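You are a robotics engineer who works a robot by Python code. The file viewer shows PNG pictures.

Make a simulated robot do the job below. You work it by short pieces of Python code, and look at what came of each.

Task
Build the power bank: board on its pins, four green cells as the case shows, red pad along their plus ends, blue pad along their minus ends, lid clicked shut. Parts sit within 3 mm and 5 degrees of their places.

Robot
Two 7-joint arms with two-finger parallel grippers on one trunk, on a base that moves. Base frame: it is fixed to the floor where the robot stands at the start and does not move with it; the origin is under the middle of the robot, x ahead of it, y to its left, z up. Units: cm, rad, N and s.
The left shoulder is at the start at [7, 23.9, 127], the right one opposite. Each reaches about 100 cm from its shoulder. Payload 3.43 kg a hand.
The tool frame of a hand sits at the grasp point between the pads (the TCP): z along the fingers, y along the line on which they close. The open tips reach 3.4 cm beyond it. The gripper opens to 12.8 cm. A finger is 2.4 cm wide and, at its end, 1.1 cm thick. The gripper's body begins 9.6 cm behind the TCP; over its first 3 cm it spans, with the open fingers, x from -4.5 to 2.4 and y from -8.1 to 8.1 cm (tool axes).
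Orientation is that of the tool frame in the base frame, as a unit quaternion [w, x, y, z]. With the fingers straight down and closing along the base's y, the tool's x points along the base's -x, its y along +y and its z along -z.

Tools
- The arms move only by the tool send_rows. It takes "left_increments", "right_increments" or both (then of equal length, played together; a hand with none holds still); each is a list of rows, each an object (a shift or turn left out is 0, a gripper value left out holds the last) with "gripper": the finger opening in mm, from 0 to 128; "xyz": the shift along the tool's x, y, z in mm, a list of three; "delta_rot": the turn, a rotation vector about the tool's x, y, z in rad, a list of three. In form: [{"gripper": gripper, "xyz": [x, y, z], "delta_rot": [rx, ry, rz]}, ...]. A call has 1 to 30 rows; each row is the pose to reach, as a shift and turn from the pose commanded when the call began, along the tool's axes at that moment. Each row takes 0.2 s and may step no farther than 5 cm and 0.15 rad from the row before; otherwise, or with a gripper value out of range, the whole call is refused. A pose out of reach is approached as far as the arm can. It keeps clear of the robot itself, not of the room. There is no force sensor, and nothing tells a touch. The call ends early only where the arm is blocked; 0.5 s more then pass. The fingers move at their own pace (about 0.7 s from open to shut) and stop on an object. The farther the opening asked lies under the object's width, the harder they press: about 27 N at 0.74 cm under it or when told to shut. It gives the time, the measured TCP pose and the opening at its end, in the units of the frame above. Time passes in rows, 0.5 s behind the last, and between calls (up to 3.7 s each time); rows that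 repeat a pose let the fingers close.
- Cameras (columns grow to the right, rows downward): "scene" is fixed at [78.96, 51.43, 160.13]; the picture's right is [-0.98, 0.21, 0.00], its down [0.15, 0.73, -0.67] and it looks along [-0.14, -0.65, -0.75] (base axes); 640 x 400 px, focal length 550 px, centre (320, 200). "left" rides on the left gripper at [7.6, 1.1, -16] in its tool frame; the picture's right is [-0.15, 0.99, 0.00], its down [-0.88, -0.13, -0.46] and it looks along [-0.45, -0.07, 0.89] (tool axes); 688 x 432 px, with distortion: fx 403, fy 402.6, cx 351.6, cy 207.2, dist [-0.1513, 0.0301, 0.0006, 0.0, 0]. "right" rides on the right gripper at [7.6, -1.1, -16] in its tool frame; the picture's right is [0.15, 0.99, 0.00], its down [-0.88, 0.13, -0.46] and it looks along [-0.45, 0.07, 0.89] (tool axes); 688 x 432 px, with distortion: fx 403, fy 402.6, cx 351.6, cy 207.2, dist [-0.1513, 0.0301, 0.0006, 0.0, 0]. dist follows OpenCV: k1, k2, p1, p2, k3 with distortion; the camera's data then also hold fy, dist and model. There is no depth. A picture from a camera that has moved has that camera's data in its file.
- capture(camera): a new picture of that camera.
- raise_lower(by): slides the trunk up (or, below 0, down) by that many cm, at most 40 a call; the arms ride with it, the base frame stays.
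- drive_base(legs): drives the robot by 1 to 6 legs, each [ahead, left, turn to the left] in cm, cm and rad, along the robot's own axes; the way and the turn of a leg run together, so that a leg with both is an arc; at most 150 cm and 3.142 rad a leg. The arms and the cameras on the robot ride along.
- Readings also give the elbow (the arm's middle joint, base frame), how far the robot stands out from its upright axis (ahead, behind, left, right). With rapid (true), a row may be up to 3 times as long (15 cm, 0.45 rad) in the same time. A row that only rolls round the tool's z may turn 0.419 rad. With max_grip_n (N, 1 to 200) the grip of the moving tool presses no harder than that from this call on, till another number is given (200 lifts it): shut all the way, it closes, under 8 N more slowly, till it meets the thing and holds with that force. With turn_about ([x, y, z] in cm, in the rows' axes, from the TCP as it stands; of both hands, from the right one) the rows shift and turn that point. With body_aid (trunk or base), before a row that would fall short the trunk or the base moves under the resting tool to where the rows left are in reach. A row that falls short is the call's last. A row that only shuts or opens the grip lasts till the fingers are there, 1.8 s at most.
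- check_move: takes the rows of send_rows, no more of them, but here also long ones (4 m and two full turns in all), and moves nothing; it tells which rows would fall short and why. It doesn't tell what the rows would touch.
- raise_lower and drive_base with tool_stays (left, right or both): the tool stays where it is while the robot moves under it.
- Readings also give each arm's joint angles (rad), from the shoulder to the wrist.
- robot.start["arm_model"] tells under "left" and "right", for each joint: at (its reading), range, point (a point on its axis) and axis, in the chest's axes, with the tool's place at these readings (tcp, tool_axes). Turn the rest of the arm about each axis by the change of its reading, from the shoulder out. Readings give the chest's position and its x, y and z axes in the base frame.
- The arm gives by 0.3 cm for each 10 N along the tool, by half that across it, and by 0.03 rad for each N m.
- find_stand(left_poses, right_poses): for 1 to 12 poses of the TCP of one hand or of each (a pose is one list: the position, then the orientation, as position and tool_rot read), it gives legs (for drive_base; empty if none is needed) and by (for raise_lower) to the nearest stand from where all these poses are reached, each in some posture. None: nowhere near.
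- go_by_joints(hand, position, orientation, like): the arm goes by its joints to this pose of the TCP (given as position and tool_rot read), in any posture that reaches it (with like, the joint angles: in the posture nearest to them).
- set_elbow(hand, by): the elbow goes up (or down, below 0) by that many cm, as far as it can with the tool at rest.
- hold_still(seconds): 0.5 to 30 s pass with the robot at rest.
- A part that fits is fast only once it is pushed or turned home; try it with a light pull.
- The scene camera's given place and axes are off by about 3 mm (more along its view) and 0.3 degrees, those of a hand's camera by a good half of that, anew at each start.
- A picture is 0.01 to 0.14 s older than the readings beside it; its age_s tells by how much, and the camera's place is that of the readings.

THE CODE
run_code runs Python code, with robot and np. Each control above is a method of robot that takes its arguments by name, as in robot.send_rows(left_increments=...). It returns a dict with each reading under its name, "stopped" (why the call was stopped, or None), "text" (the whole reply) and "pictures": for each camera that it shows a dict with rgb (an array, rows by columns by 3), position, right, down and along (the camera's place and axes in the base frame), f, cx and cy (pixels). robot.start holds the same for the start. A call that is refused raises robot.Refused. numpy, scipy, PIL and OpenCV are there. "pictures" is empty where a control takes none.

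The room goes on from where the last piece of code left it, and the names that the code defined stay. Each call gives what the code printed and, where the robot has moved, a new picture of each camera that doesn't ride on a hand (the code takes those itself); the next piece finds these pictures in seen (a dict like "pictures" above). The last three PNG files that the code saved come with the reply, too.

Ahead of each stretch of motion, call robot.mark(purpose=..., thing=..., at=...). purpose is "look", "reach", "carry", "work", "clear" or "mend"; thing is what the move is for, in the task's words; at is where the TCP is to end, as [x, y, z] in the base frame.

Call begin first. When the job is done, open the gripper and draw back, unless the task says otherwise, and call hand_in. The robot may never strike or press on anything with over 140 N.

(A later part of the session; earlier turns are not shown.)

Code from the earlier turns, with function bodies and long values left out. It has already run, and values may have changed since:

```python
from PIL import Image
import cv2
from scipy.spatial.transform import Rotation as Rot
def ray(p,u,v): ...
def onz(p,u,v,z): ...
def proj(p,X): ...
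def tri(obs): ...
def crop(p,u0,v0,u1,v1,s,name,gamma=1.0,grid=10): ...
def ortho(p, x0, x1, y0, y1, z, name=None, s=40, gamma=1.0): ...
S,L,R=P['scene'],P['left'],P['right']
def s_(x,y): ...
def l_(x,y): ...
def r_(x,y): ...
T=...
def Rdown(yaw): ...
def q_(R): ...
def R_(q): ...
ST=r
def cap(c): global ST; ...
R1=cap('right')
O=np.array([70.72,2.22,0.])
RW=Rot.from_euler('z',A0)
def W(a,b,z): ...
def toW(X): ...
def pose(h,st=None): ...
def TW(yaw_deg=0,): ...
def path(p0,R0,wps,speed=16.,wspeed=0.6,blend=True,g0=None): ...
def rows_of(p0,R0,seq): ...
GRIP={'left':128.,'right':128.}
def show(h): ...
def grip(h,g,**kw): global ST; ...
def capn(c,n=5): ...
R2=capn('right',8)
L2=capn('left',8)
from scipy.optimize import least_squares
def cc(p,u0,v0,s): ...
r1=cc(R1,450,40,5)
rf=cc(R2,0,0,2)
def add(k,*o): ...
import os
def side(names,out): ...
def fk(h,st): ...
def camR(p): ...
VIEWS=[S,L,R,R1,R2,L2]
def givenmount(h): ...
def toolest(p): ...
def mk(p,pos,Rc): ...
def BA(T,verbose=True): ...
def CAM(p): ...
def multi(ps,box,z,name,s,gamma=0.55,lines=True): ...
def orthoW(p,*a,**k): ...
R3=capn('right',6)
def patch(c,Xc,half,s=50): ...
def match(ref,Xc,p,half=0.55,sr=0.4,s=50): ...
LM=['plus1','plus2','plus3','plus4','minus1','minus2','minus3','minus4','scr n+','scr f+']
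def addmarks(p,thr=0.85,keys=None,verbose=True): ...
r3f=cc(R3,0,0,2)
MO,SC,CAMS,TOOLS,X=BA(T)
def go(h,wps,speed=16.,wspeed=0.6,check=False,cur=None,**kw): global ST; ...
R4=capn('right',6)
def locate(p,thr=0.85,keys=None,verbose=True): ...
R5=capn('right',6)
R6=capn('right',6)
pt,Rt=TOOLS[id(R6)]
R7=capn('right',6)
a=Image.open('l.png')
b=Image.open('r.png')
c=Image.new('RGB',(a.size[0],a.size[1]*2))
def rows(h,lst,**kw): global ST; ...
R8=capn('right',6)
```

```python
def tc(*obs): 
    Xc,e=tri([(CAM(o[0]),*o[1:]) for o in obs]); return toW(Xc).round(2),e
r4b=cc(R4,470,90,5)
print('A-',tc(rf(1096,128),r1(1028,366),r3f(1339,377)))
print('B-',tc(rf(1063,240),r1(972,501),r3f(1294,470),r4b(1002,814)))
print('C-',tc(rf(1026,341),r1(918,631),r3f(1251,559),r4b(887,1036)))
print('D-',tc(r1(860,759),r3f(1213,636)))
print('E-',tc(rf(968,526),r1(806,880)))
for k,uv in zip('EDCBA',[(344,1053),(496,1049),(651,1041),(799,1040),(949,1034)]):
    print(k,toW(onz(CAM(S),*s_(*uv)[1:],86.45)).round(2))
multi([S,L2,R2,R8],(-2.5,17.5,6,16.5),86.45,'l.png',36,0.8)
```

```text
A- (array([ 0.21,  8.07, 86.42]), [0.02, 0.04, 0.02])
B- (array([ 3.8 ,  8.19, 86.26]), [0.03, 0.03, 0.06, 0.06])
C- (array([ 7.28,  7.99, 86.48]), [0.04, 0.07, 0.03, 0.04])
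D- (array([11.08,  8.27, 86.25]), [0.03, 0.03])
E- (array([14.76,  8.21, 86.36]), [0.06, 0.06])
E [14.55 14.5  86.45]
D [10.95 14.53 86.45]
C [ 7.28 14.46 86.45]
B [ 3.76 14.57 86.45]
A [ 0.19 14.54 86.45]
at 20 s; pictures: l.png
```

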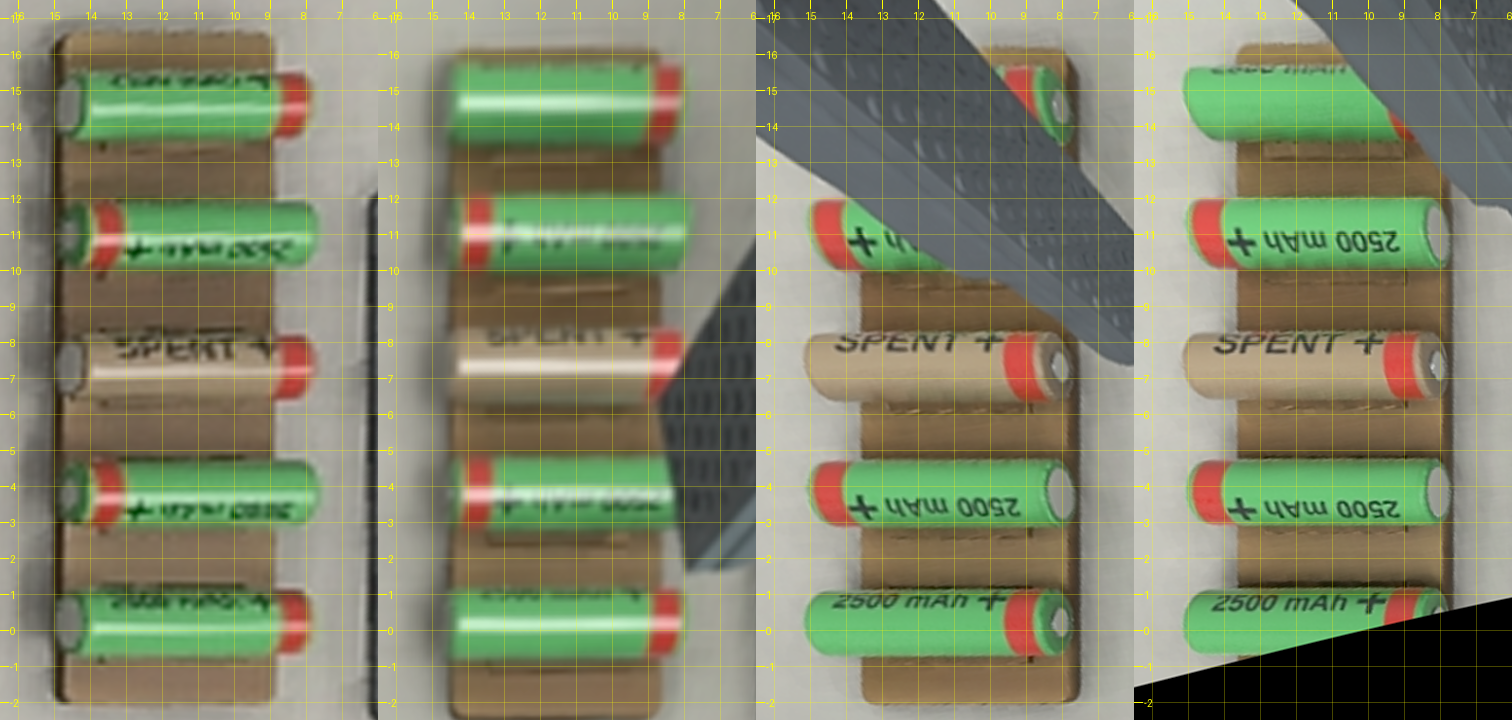

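```python
def go2(spec,**kw):
    """spec: hand -> dict(wps, speed, cur, delay)"""
    global ST
    seqs={};base={}
    for h,s in spec.items():
        p0,R0=s.get('cur') or pose(h); base[h]=(p0,R0)
        useg=any(len(w)>2 and w[2] is not None for w in s['wps'])
        seqs[h]=[(p0,R0,None)]*s.get('delay',0)+path(p0,R0,s['wps'],s.get('speed',16.),s.get('wspeed',0.6),g0=GRIP[h] if useg else None)
    n=max(len(s) for s in seqs.values())
    for h in seqs: seqs[h]+= [seqs[h][-1]]*(n-len(seqs[h]))
    for i in range(0,n,30):
        a={}
        for h in seqs:
            part=seqs[h][i:i+30]; a[h+'_increments']=rows_of(*base[h],part); base[h]=part[-1][:2]
            if part[-1][2] is not None: GRIP[h]=part[-1][2]
        ST=robot.send_rows(**a,**kw)
        if ST['stopped']: print(ST['text']); break
    for h in seqs: show(h)
go('left',[(W(14.62,11.3,92.5),TW(0),84)],check=True)
robot.mark(purpose='reach',thing='green cell',at=W(14.62,11.3,89.6).tolist())
go2({'right':dict(wps=[(W(10.2,0.15,94.5),TW(0),62),(W(3.7,-23,102),TW(0),96)],speed=16),
     'left':dict(wps=[(W(14.62,11.3,94.5),TW(0),84),(W(14.62,11.3,92.3),TW(0),84,6)],speed=16,delay=2)})
L3=capn('left',6); R9=capn('right',6); VIEWS+=[L3,R9]
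Image.fromarray(L3['rgb'].astype(np.uint8)).resize((1376,864),Image.BICUBIC).save('l.png')
Image.fromarray(R9['rgb'].astype(np.uint8)).resize((1376,864),Image.BICUBIC).save('r.png')
addmarks(L3);addmarks(R9)
for p in (R4,R5,R7,R8): addmarks(p)
```

```text
12 every row is in reach
right t 23.9 W [  3.97 -23.12 102.08] rpy [0.21 0.25 0.26] open 9.57 q [1.508, 0.525, -1.543, 2.061, -1.621, 1.59, -1.609] stopped None
left t 23.9 W [14.46 11.09 92.3 ] rpy [-0.11 -0.01  0.14] open 8.39 q [1.41, 0.763, -1.644, 1.737, -1.721, 1.405, -2.15] stopped None
[('plus3', 0.91, [-0.16, -0.12]), ('plus4', 0.97, [-0.16, -0.14]), ('minus4', 0.96, [-0.15, -0.11]), ('scr f+', 0.87, [-0.13, -0.14])]
[('plus1', 0.95, [-0.11, 0.11]), ('plus2', 0.96, [-0.1, 0.11]), ('plus3', 0.94, [-0.08, 0.11]), ('plus4', 0.94, [-0.08, 0.12]), ('minus1', 0.93, [-0.1, 0.12]), ('minus2', 0.95, [-0.1, 0.12]), ('minus3', 0.93, [-0.08, 0.12]), ('minus4', 0.94, [-0.07, 0.1])]
[('plus1', 0.99, [-0.01, -0.0]), ('plus2', 0.99, [-0.0, -0.0]), ('plus3', 0.98, [0.0, -0.0]), ('plus4', 0.94, [0.02, 0.01]), ('minus1', 0.98, [-0.0, -0.0]), ('minus2', 0.98, [-0.0, -0.0]), ('minus3', 0.98, [0.0, 0.0]), ('minus4', 0.93, [-0.0, -0.0])]
[('plus3', 0.97, [-0.0, -0.0]), ('plus4', 0.97, [0.0, -0.01]), ('minus2', 0.93, [-0.0, 0.0]), ('minus3', 0.98, [-0.0, 0.0]), ('minus4', 0.97, [0.0, -0.0])]
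[('plus3', 0.97, [0.0, 0.0]), ('plus4', 0.97, [0.01, -0.0]), ('minus2', 0.93, [-0.0, -0.0]), ('minus3', 0.97, [-0.0, -0.0]), ('minus4', 0.95, [0.0, 0.0])]
[('plus3', 0.98, [-0.0, -0.0]), ('plus4', 0.97, [-0.0, -0.0]), ('minus2', 0.96, [-0.0, 0.0]), ('minus3', 0.98, [-0.0, 0.01]), ('minus4', 0.97, [0.0, -0.0])]
at 24 s; pictures: scene, l.png, r.png
```

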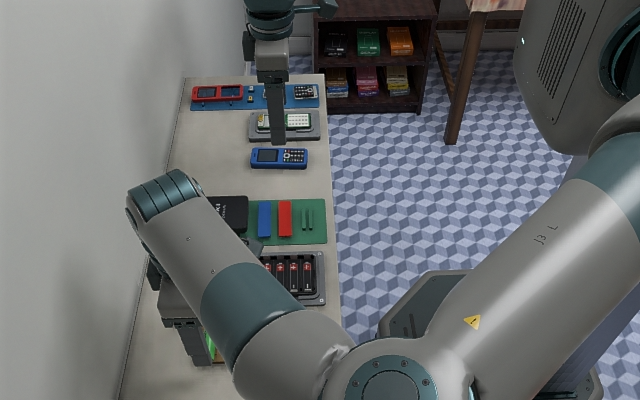

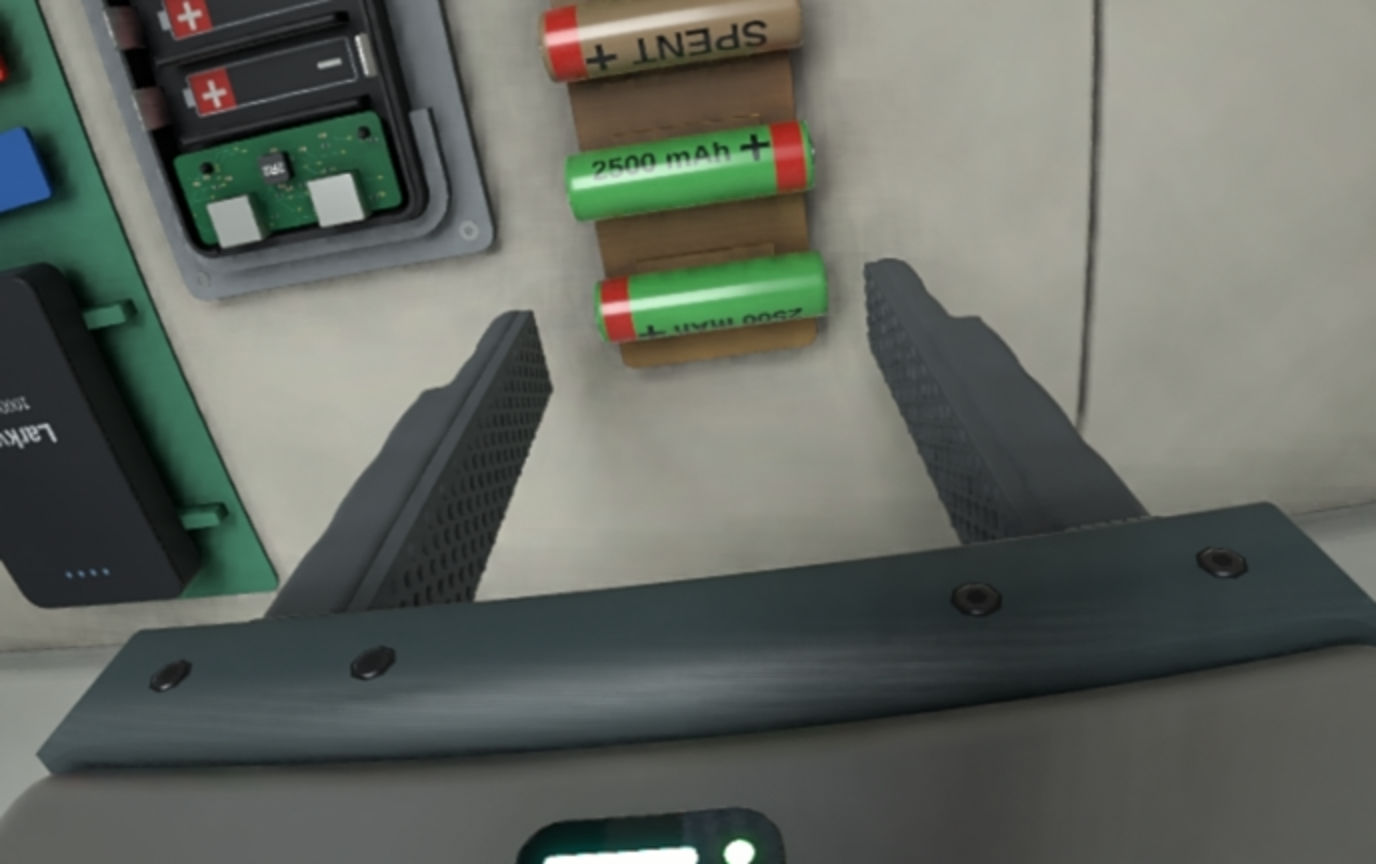

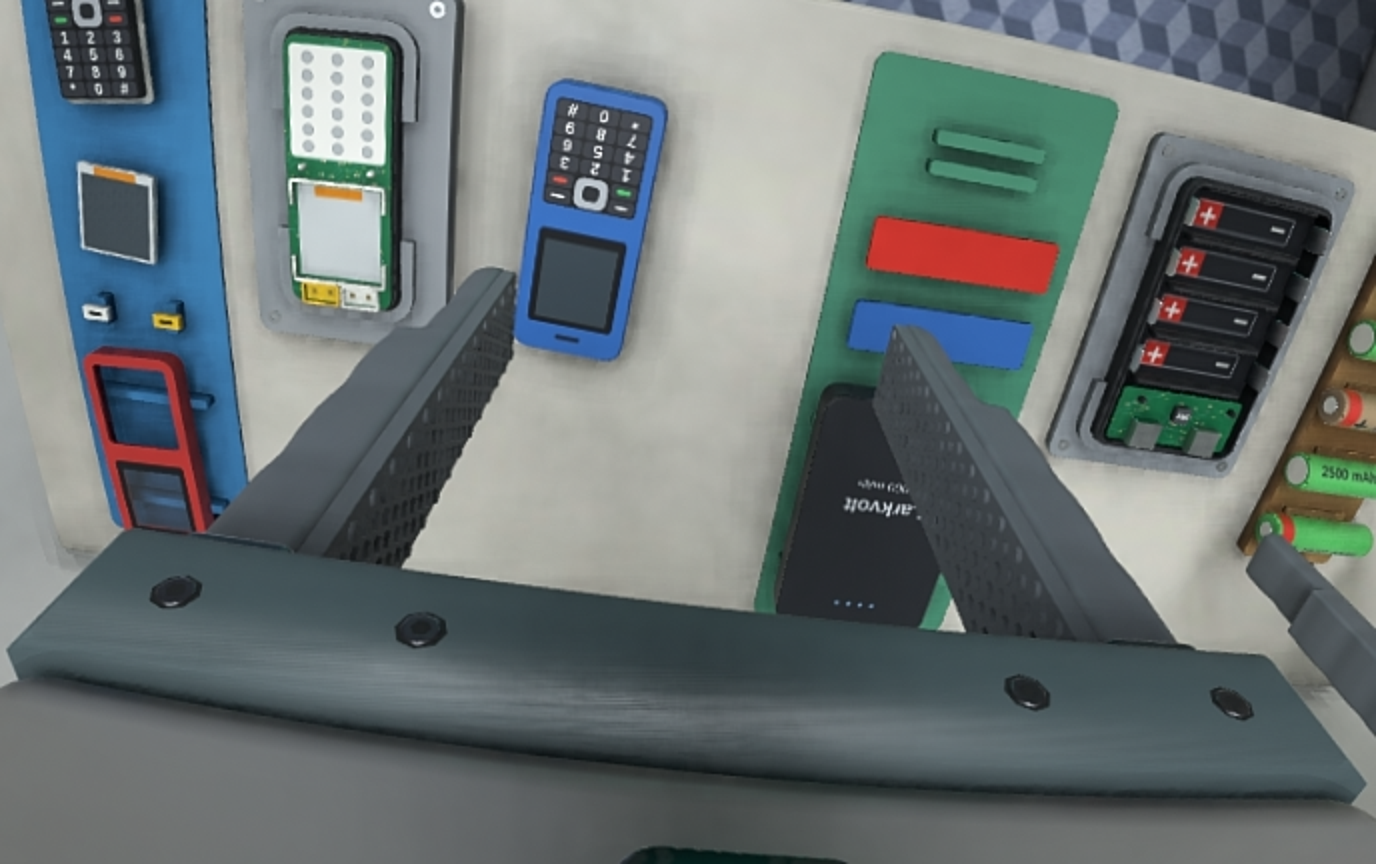

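```python
LMREF={k:(R2,0.55 if k[:3]!='scr' else 0.4) for k in LM}
r8=cc(R8,260,60,7)
for k,uv,z,half in [('pcbI',(647,535),86.72,0.36),('pcbU1',(422,655),86.88,0.75),('pcbU2',(826,710),86.88,0.75),('pcbA',(440,455),86.3,0.45),('pcbB',(850,520),86.3,0.45)]:
    X[k]=onz(CAM(R8),*r8(*uv)[1:],z); T[k]=[r8(*uv)]; LMREF[k]=(R8,half)
def addmarks(p,thr=0.85,keys=None,verbose=True):
    out=[]
    for k in keys or LMREF:
        ref,half=LMREF[k]
        if p is ref: continue
        sc,d,uv=match(ref,X[k],p,half=half)
        if sc>thr:
            T[k]=[o for o in T[k] if o[0] is not p]+[(p,*uv)]; out.append((k,round(sc,2),d[:2].round(2).tolist()))
    if verbose: print(out)
pk=['pcbI','pcbU1','pcbU2','pcbA','pcbB']
addmarks(L3,0.7,pk);addmarks(R9,0.7,pk)
l3=cc(L3,0,0,2); r9=cc(R9,0,0,2)
add('scr n-',r9(1168,153)) if False else None
Xold=dict(X)
MO,SC,CAMS,TOOLS,Xn=BA({k:v for k,v in T.items()}); X={**Xold,**Xn}
print(toW(TOOLS[id(L3)][0]), MO['left'][0])
multi([L3,R9],(6,17,-5,16),86.3,'l.png',36,0.7)
```

```text
[('pcbI', 0.92, [-0.16, -0.15]), ('pcbU1', 0.96, [-0.16, -0.17]), ('pcbU2', 0.97, [-0.16, -0.15]), ('pcbA', 0.92, [-0.16, -0.14]), ('pcbB', 0.91, [-0.16, -0.14])]
[('pcbI', 0.85, [-0.05, 0.15]), ('pcbU1', 0.81, [-0.06, 0.13]), ('pcbU2', 0.86, [-0.07, 0.18]), ('pcbA', 0.72, [-0.04, 0.19]), ('pcbB', 0.71, [-0.04, 0.17])]
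rms 0.53 x [-0.0028 -0.0577 -0.0272 -0.0036 -0.0021 -0.0019  0.0301  0.129   0.1462
 -0.0019  0.0009  0.0022 -0.1015 -0.0791 -0.0883 -0.0027  0.0004  0.0021
 -0.0271 -0.0057]
plus1 [ 5.000e-02 -1.750e+00  8.559e+01]
plus2 [ 2.23 -1.74 85.59]
plus3 [ 4.41 -1.76 85.6 ]
plus4 [ 6.61 -1.76 85.6 ]
minus1 [ 0.    1.91 85.58]
minus2 [ 2.18  1.92 85.58]
minus3 [ 4.35  1.91 85.59]
mat a [ -3.6  -17.28  84.81]
mat b [-3.64 -6.99 84.83]
red a [  2.61 -16.16  85.76]
red b [ 2.44 -8.13 85.79]
red c [ 4.66 -8.05 85.9 ]
red d [  4.82 -16.11  85.83]
blue a [  6.23 -16.1   85.81]
blue b [ 6.06 -8.15 85.75]
blue c [ 8.2  -8.05 85.93]
blue d [  8.39 -16.07  85.89]
usb1 [  0.42 -13.73  86.37]
usb2 [  0.56 -10.54  86.41]
hole [-0.93 -9.37 85.82]
minus4 [ 6.53  1.89 85.6 ]
scr n+ [-2.19  4.54 85.35]
scr f+ [11.77  4.56 85.45]
scr n- [-2.19 -4.46 85.39]
boss- [ 8.49 -2.12 86.29]
boss+ [ 8.53  2.79 86.19]
hole- [ -1.19 -14.27  85.84]
pcbI [8.870e+00 4.000e-02 8.686e+01]
pcbU1 [10.04 -1.56 87.03]
pcbU2 [10.01  1.63 87.04]
pcbA [ 8.59 -1.62 86.46]
pcbB [ 8.63  1.61 86.44]
[14.46967286 11.06289442 92.29955933] [  7.36642973   1.18725078 -15.90958394]
at 24 s; pictures: l.png
```

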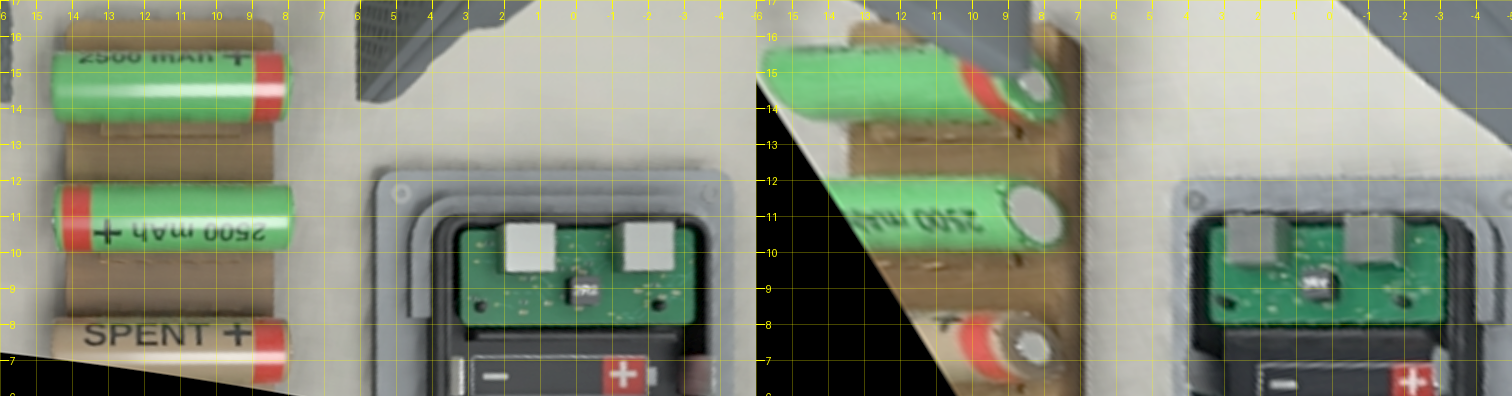

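```python
def locate(p,thr=0.85,keys=None,verbose=True):
    CAMS.pop(id(p),None)
    obs=[]
    for k in keys or LMREF:
        ref,half=LMREF[k]
        sc,d,uv=match(ref,X[k],p,half=half)
        if sc>thr: obs.append((k,uv))
    pt0,Rt0=toolest(p); t,Rm=MO[p['cam']]
    def f(x):
        Rt=Rt0*Rot.from_rotvec(x[3:]); c=mk(p,pt0+x[:3]+Rt.apply(t),Rt*Rm)
        r=list(x[:3]/0.07)+list(x[3:]/0.0013)
        for k,uv in obs: r+=list((proj(c,X[k])[0]-uv)/0.25)
        return np.array(r)
    s=least_squares(f,np.zeros(6),loss='soft_l1'); x=s.x
    Rt=Rt0*Rot.from_rotvec(x[3:]); pt=pt0+x[:3]
    CAMS[id(p)]=mk(p,pt+Rt.apply(t),Rt*Rm); TOOLS[id(p)]=(pt,Rt)
    e=(RW.inv()*Rt*Rot.from_quat([0,1,0,0]).inv()).as_euler('xyz',degrees=True)
    if verbose: print('located',[k for k,_ in obs],toW(pt).round(3),e.round(2),'corr',RW.inv().apply(x[:3]).round(2),'rms',np.sqrt(np.mean(s.fun**2)).round(2))
    return pt,Rt
def cellfit(p,a,b,z,span=2.0,win=1.35):
    """silhouette of a green cell lying along b, on the plane through its axis: centre a, yaw, width"""
    c=CAM(p); s=100; As=a+np.arange(-win*s,win*s+1)/s; Bs=b+np.linspace(-span,span,21)
    A,B=np.meshgrid(As,Bs,indexing='ij')
    uv=proj(c,O+RW.apply(np.stack([A.ravel(),B.ravel(),np.full(A.size,z)],1))).reshape(*A.shape,2).astype(np.float32)
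    im=cv2.remap(p['rgb'].astype(np.float32),uv[...,0],uv[...,1],cv2.INTER_LINEAR)
    g=im[...,1]-im[...,0]
    d=np.gradient(cv2.GaussianBlur(g,(1,0),sigmaX=0.01,sigmaY=4),axis=0)
    n=len(As); k=int((win-0.6)*s)
    lo=As[d[:k].argmax(0)]; hi=As[n-k+d[n-k:].argmin(0)]
    def fit(y):
        r=least_squares(lambda x:(x[0]+x[1]*(Bs-b)-y)/0.02,[np.median(y),0],loss='cauchy'); return r.x
    l,h=fit(lo),fit(hi)
    print('cell a',round((l[0]+h[0])/2,3),'lo/hi',round(l[0],2),round(h[0],2),'width',round(h[0]-l[0],2),'yaw',np.degrees(-np.array([l[1],h[1]])).round(1))
    return (l[0]+h[0])/2
aE=cellfit(L3,14.55,11.6,86.48); aD=cellfit(L3,10.93,11,86.48)
go('left',[(W(aE,11.25,89.62),TW(0),78)],speed=5,cur=TOOLS[id(L3)])
grip('left',56)
L4=capn('left',6); VIEWS.append(L4)
pt,Rt=locate(L4)
crop(L4,250,100,450,230,6,'l.png',0.8,10)
cellfit(L4,aE,11.6,86.48,1.6)
```

```text
cell a 14.52 lo/hi 13.57 15.46 width 1.89 yaw [0.1 0.4]
cell a 10.918 lo/hi 10.01 11.82 width 1.81 yaw [ 0.2 -0.1]
left t 25.6 W [14.54 11.36 89.63] rpy [ 0.2   0.36 -0.31] open 7.88 q [1.374, 0.75, -1.658, 1.707, -1.751, 1.377, -2.168] stopped None
left t 26.4 W [14.54 11.34 89.65] rpy [ 0.31  0.37 -0.31] open 6.41 q [1.374, 0.75, -1.658, 1.707, -1.749, 1.377, -2.169] stopped None
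located ['plus3', 'plus4', 'minus4', 'pcbI', 'pcbU1', 'pcbU2', 'pcbA', 'pcbB'] [14.526 11.152 89.686] [ 0.25  0.31 -0.34] corr [ 0.04 -0.11  0.02] rms 0.49
cell a 14.428 lo/hi 13.58 15.27 width 1.69 yaw [0.2 1.8]
at 26 s; pictures: scene, l.png
```

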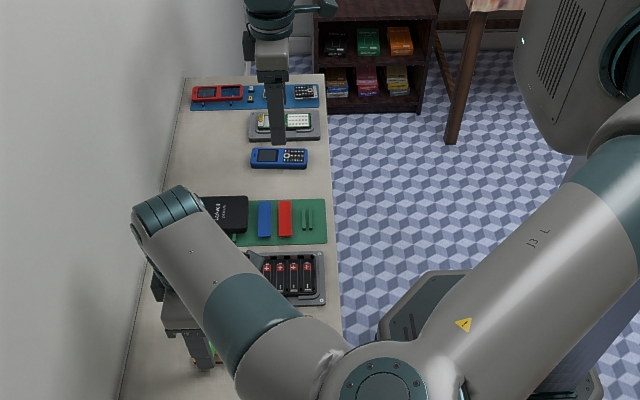

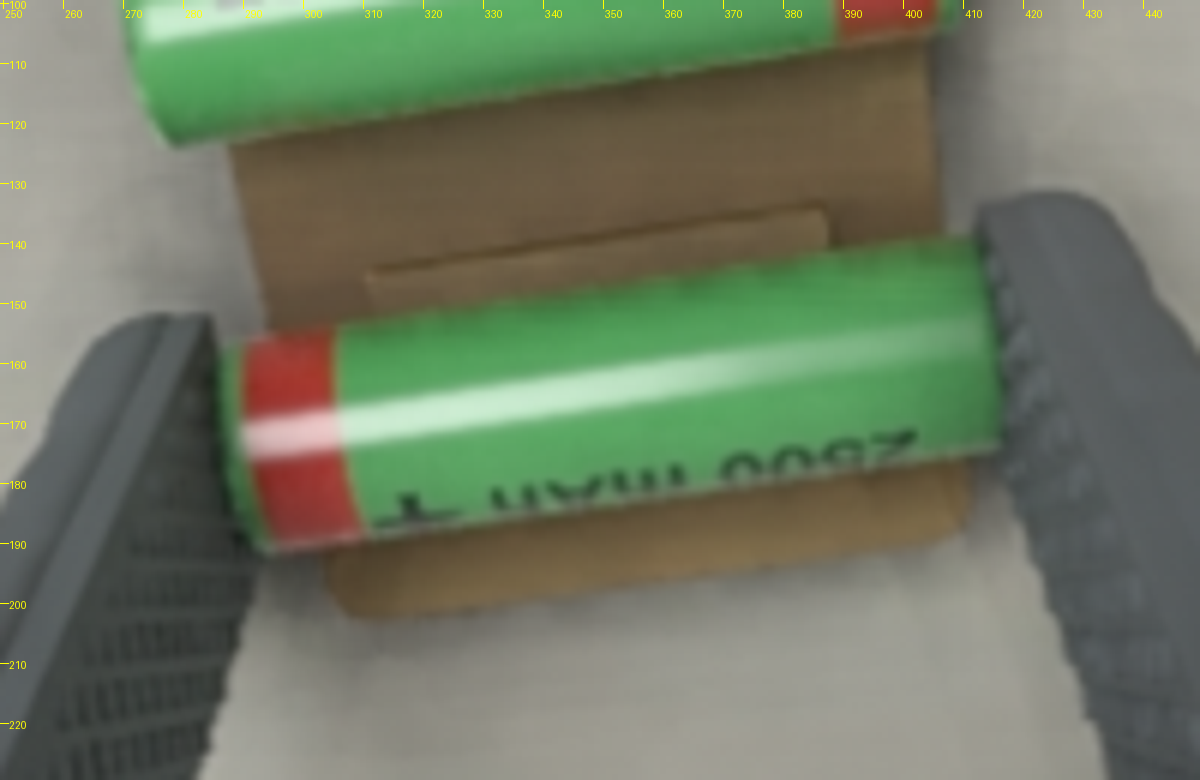

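```python
SLOT=[0.0,2.18,4.36,6.54]; BC=0.09
robot.mark(purpose='carry',thing='green cell',at=W(SLOT[3],BC,90.4).tolist())
go('left',[(W(14.5,11.15,92.6),TW(0),None,8),(W(SLOT[3],BC,92.9),TW(0),None,14),(W(SLOT[3],BC,91.5),TW(0),None,5)],cur=TOOLS[id(L4)])
L5=capn('left',6); VIEWS.append(L5)
pt,Rt=locate(L5)
crop(L5,250,60,450,240,6,'l.png',0.7,10)
cellfit(L5,SLOT[3],0.4,pt[2]-3.2,1.6)
Ra=capn('right',6); crop(Ra,500,60,688,260,5,'r.png',0.7,10)
```

```text
left t 29.0 W [ 6.65  0.17 91.46] rpy [-0.33 -0.14  0.14] open 6.4 q [1.382, 0.627, -1.665, 1.976, -1.799, 1.438, -1.77] stopped None
located ['plus1', 'plus2', 'plus3', 'minus1', 'minus2', 'minus3', 'pcbI', 'pcbU1', 'pcbU2'] [ 6.584  0.175 91.59 ] [-0.26 -0.14  0.17] corr [ 0.04 -0.01  0.09] rms 0.43
cell a 6.487 lo/hi 5.63 7.34 width 1.71 yaw [0.6 0.2]
at 29 s; pictures: scene, l.png, r.png
```

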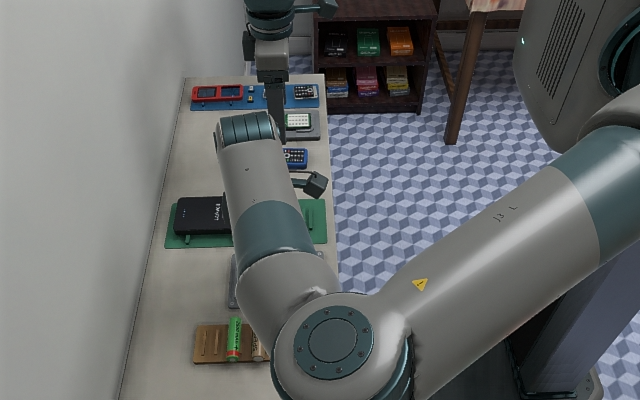

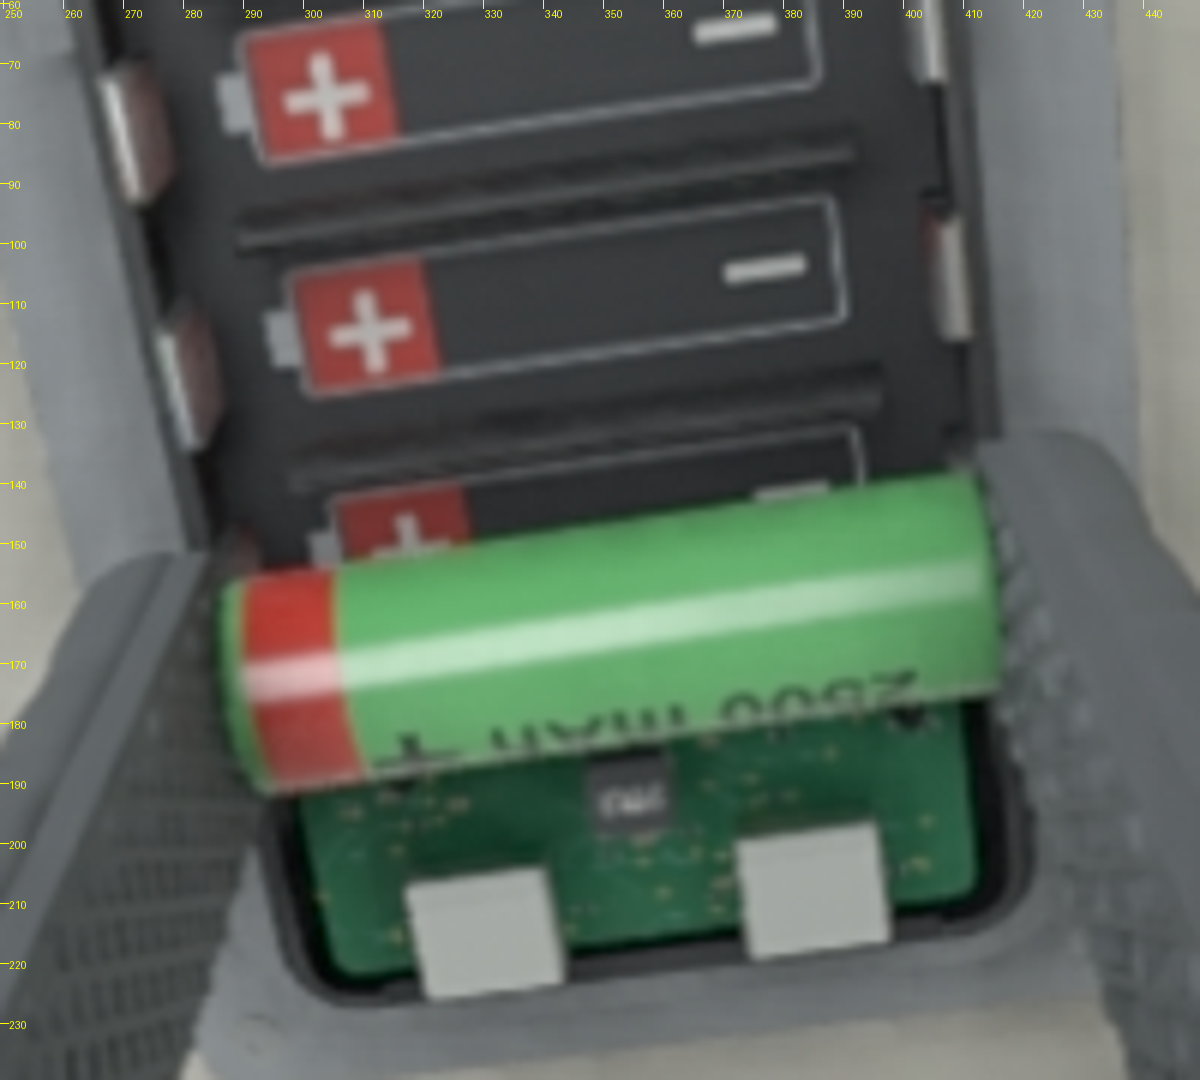

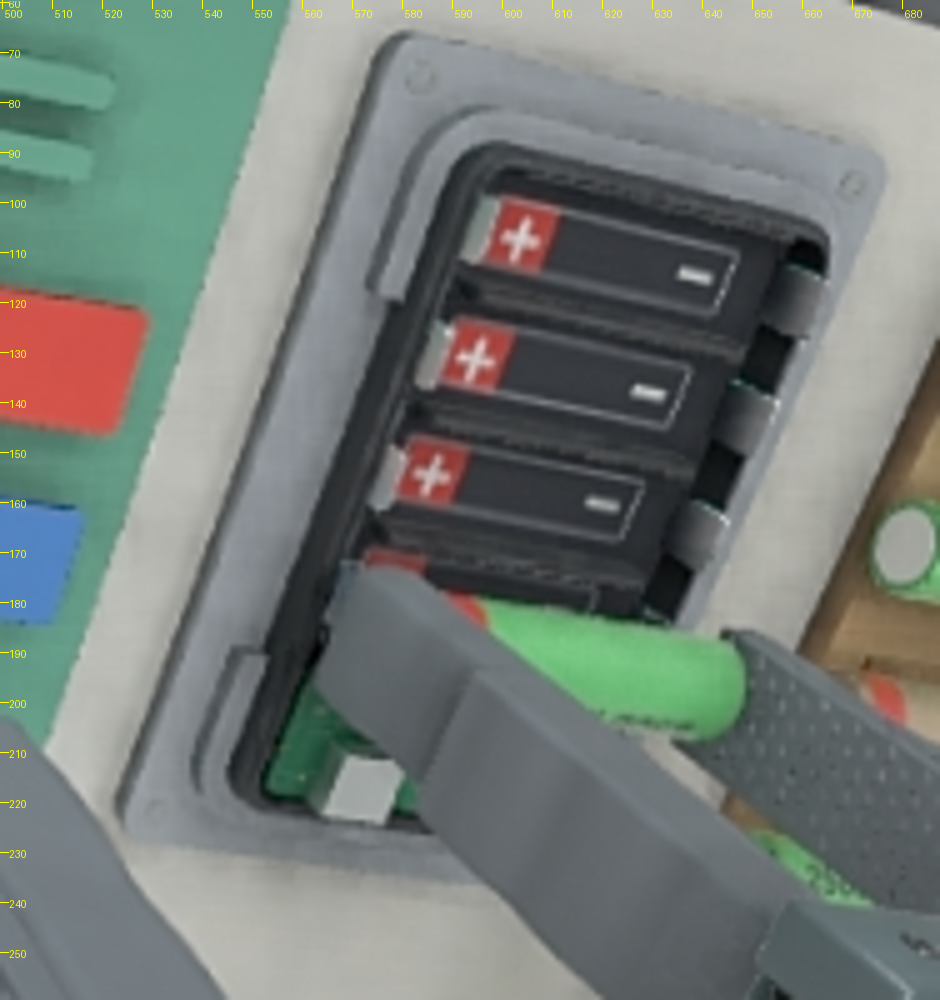

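```python
go('left',[(W(SLOT[3],BC,90.25),TW(0))],speed=2.5,cur=TOOLS[id(L5)])
L6=capn('left',6); VIEWS.append(L6)
pt,Rt=locate(L6)
crop(L6,250,60,450,240,6,'l.png',0.7,10)
Ra=capn('right',6); crop(Ra,520,130,688,240,7,'r.png',0.7,10)
```

```text
left t 30.3 W [6.570e+00 3.000e-02 9.062e+01] rpy [ 0.13 -0.22  0.03] open 6.4 q [1.368, 0.62, -1.674, 1.963, -1.819, 1.433, -1.77] stopped None
located ['plus1', 'plus2', 'plus3', 'minus1', 'minus2', 'minus3', 'pcbI', 'pcbU1', 'pcbU2'] [6.5370e+00 7.9000e-02 9.0614e+01] [ 0.13 -0.2   0.04] corr [0.01 0.03 0.04] rms 0.43
at 30 s; pictures: scene, l.png, r.png
```

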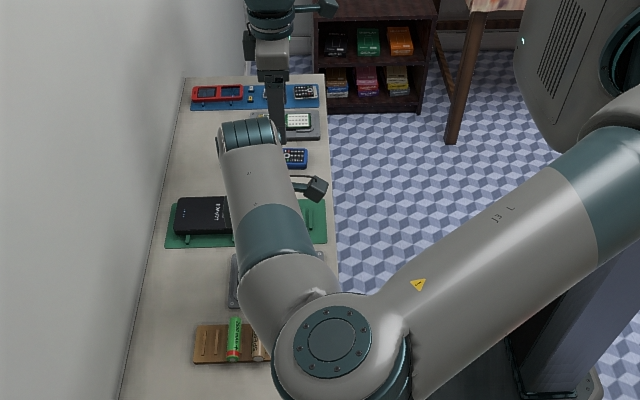

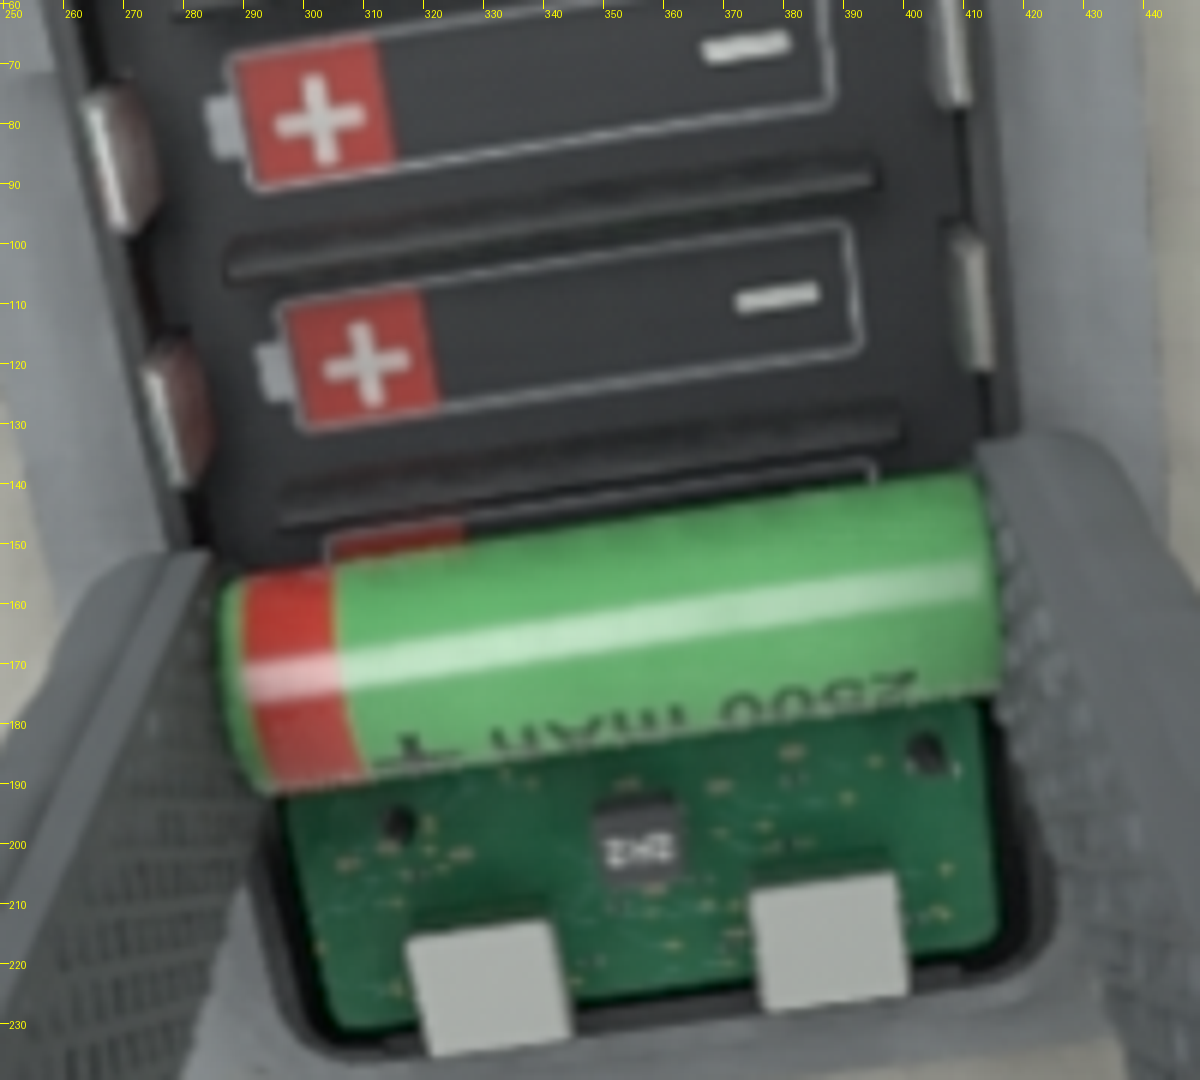

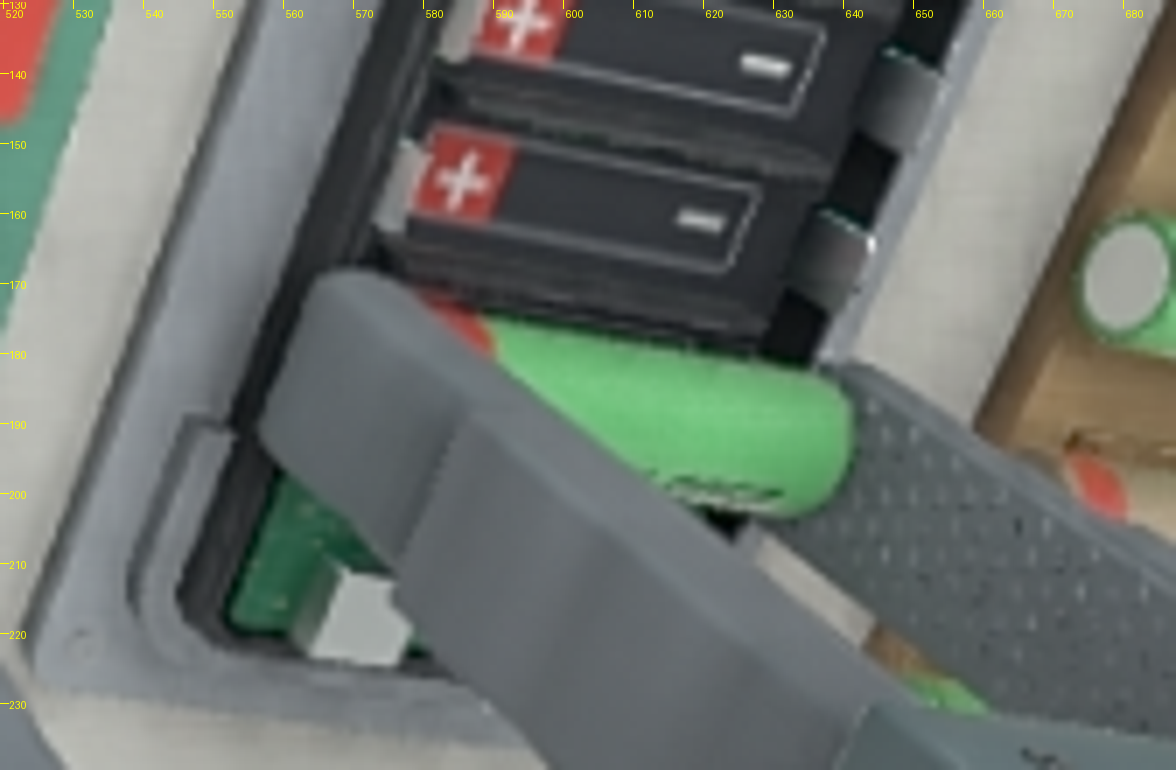

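```python
robot.mark(purpose='clear',thing='green cell',at=W(SLOT[3],BC,92.8).tolist())
rows('left',[([0,0,0.3],62),([0,0,0.35],70),([0,0,0.35],76),([0,0,0.5],78),([0,0,1.2],80),([0,0,2.1],82),([0,0,2.5],82)])
L7=capn('left',6); VIEWS.append(L7)
pt,Rt=locate(L7)
crop(L7,250,60,450,240,6,'l.png',0.7,10)
Ra=capn('right',6); crop(Ra,520,130,688,240,7,'r.png',0.7,10)
cellfit(L7,SLOT[3],0.4,86.49,1.6)
locate(Ra)
multi([L7,Ra],(3,12,-5,5),86.49,'s.png',60,0.7)
```

```text
left t 32.7 W [ 6.57  0.19 92.78] rpy [ 0.12 -0.1   0.03] open 8.22 q [1.4, 0.627, -1.655, 1.984, -1.778, 1.461, -1.768] stopped None
located ['plus1', 'plus2', 'plus3', 'minus1', 'minus2', 'minus3', 'pcbI', 'pcbU1', 'pcbU2'] [ 6.556  0.164 92.782] [ 0.14 -0.12 -0.15] corr [ 0.11 -0.    0.02] rms 1.81
cell a 6.668 lo/hi 5.82 7.52 width 1.7 yaw [ 0.3 -0.1]
located ['plus1', 'plus2', 'plus3', 'minus1', 'minus2', 'minus3'] [  4.035 -23.121 101.961] [0.21 0.17 0.25] corr [-0.   -0.02 -0.02] rms 0.22
at 33 s; pictures: scene, l.png, r.png, s.png
```

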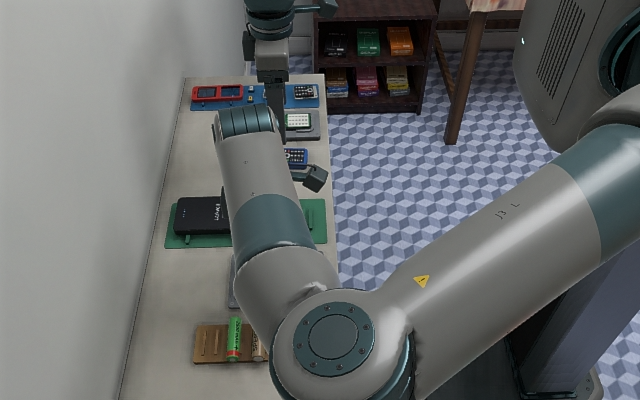

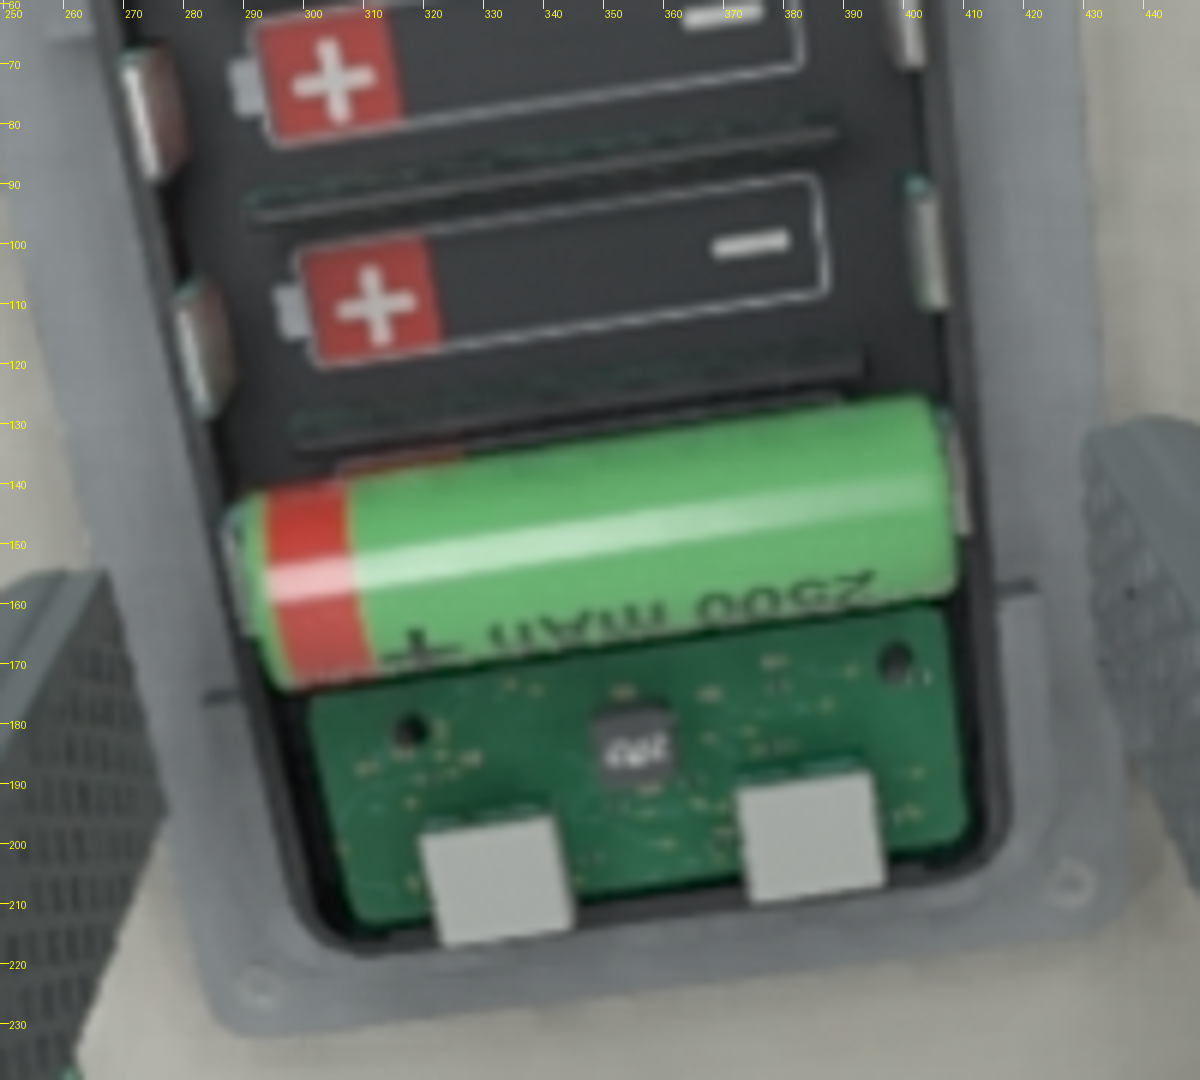

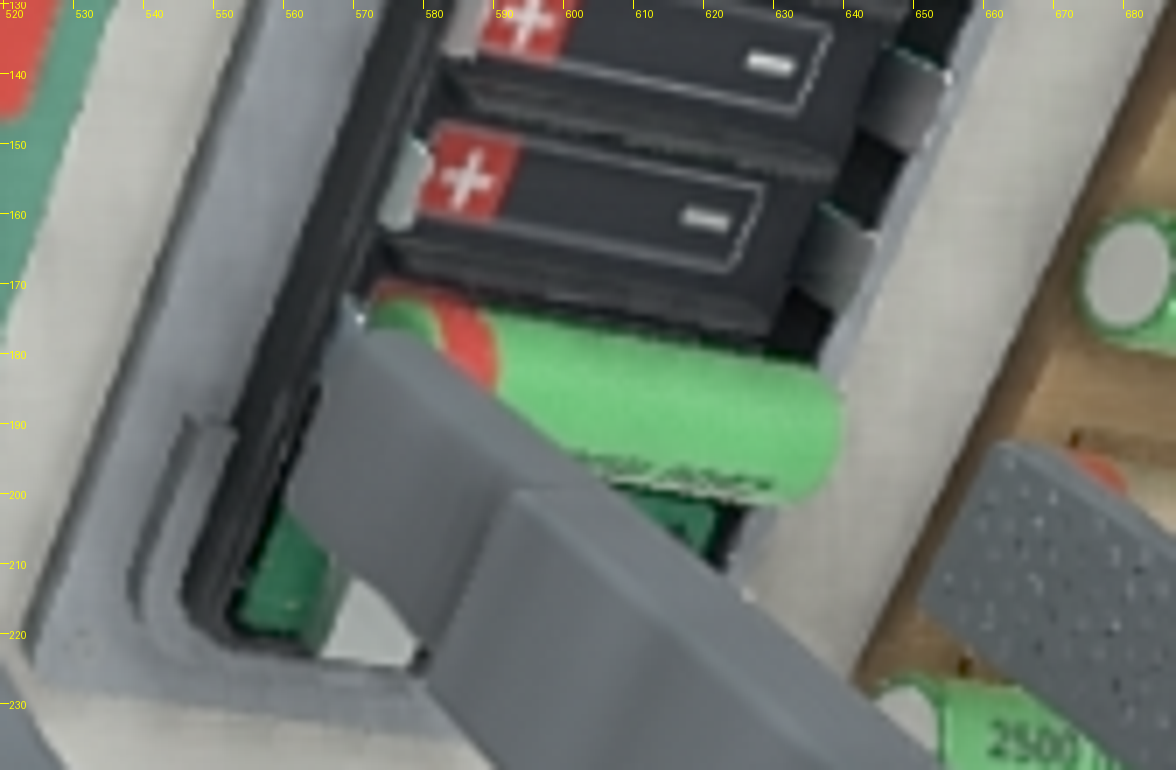

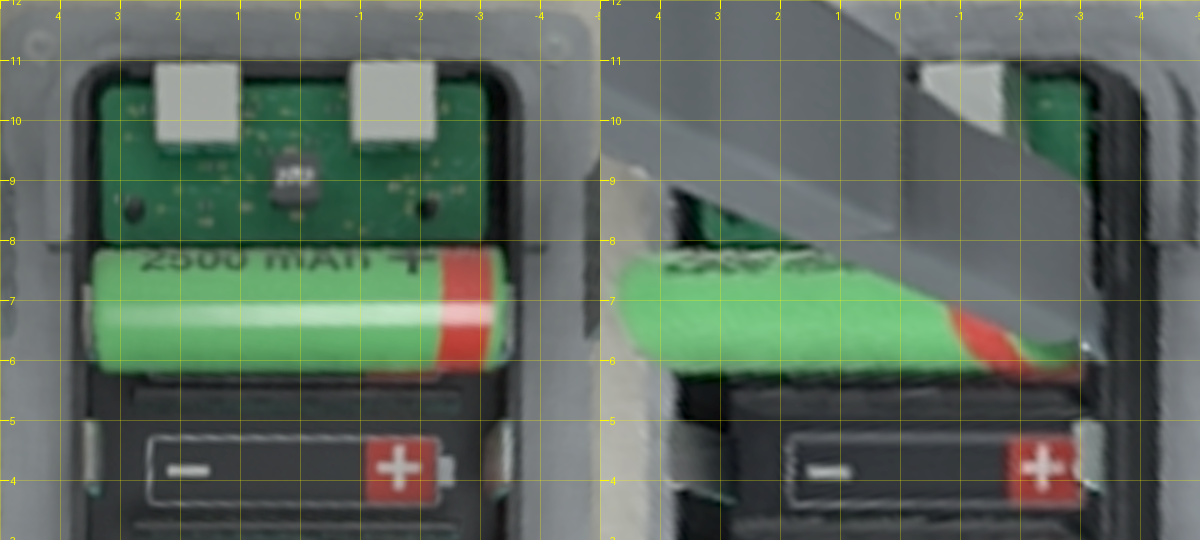

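```python
robot.mark(purpose='work',thing='green cell',at=W(SLOT[3],BC,90.8).tolist())
go('left',[(W(SLOT[3],BC,92.4),TW(0),32,0.7),(W(SLOT[3],BC,90.3),TW(0),32,2.5)],cur=TOOLS[id(L7)])
L8=capn('left',6); VIEWS.append(L8)
pt,Rt=locate(L8,keys=LM)
crop(L8,250,60,450,240,6,'l.png',0.7,10)
Ra=capn('right',6); crop(Ra,520,130,688,240,7,'r.png',0.7,10)
locate(Ra)
multi([L8,Ra],(3,12,-5,5),86.49,'s.png',60,0.7)
```

```text
left t 34.8 W [ 6.57  0.1  90.93] rpy [ 0.01 -0.11  0.03] open 3.24 q [1.368, 0.616, -1.665, 1.96, -1.81, 1.44, -1.775] stopped None
located ['plus1', 'plus2', 'plus3', 'minus1', 'minus2', 'minus3'] [ 6.5990e+00 -3.9000e-02  9.1016e+01] [ 0.03 -0.1   0.12] corr [ 0.08 -0.13  0.06] rms 0.62
located ['plus1', 'plus2', 'plus3', 'minus1', 'minus2', 'minus3', 'pcbU1'] [  3.927 -23.115 102.013] [0.2  0.15 0.2 ] corr [-0.06 -0.05 -0.09] rms 0.75
at 35 s; pictures: scene, l.png, r.png, s.png
```

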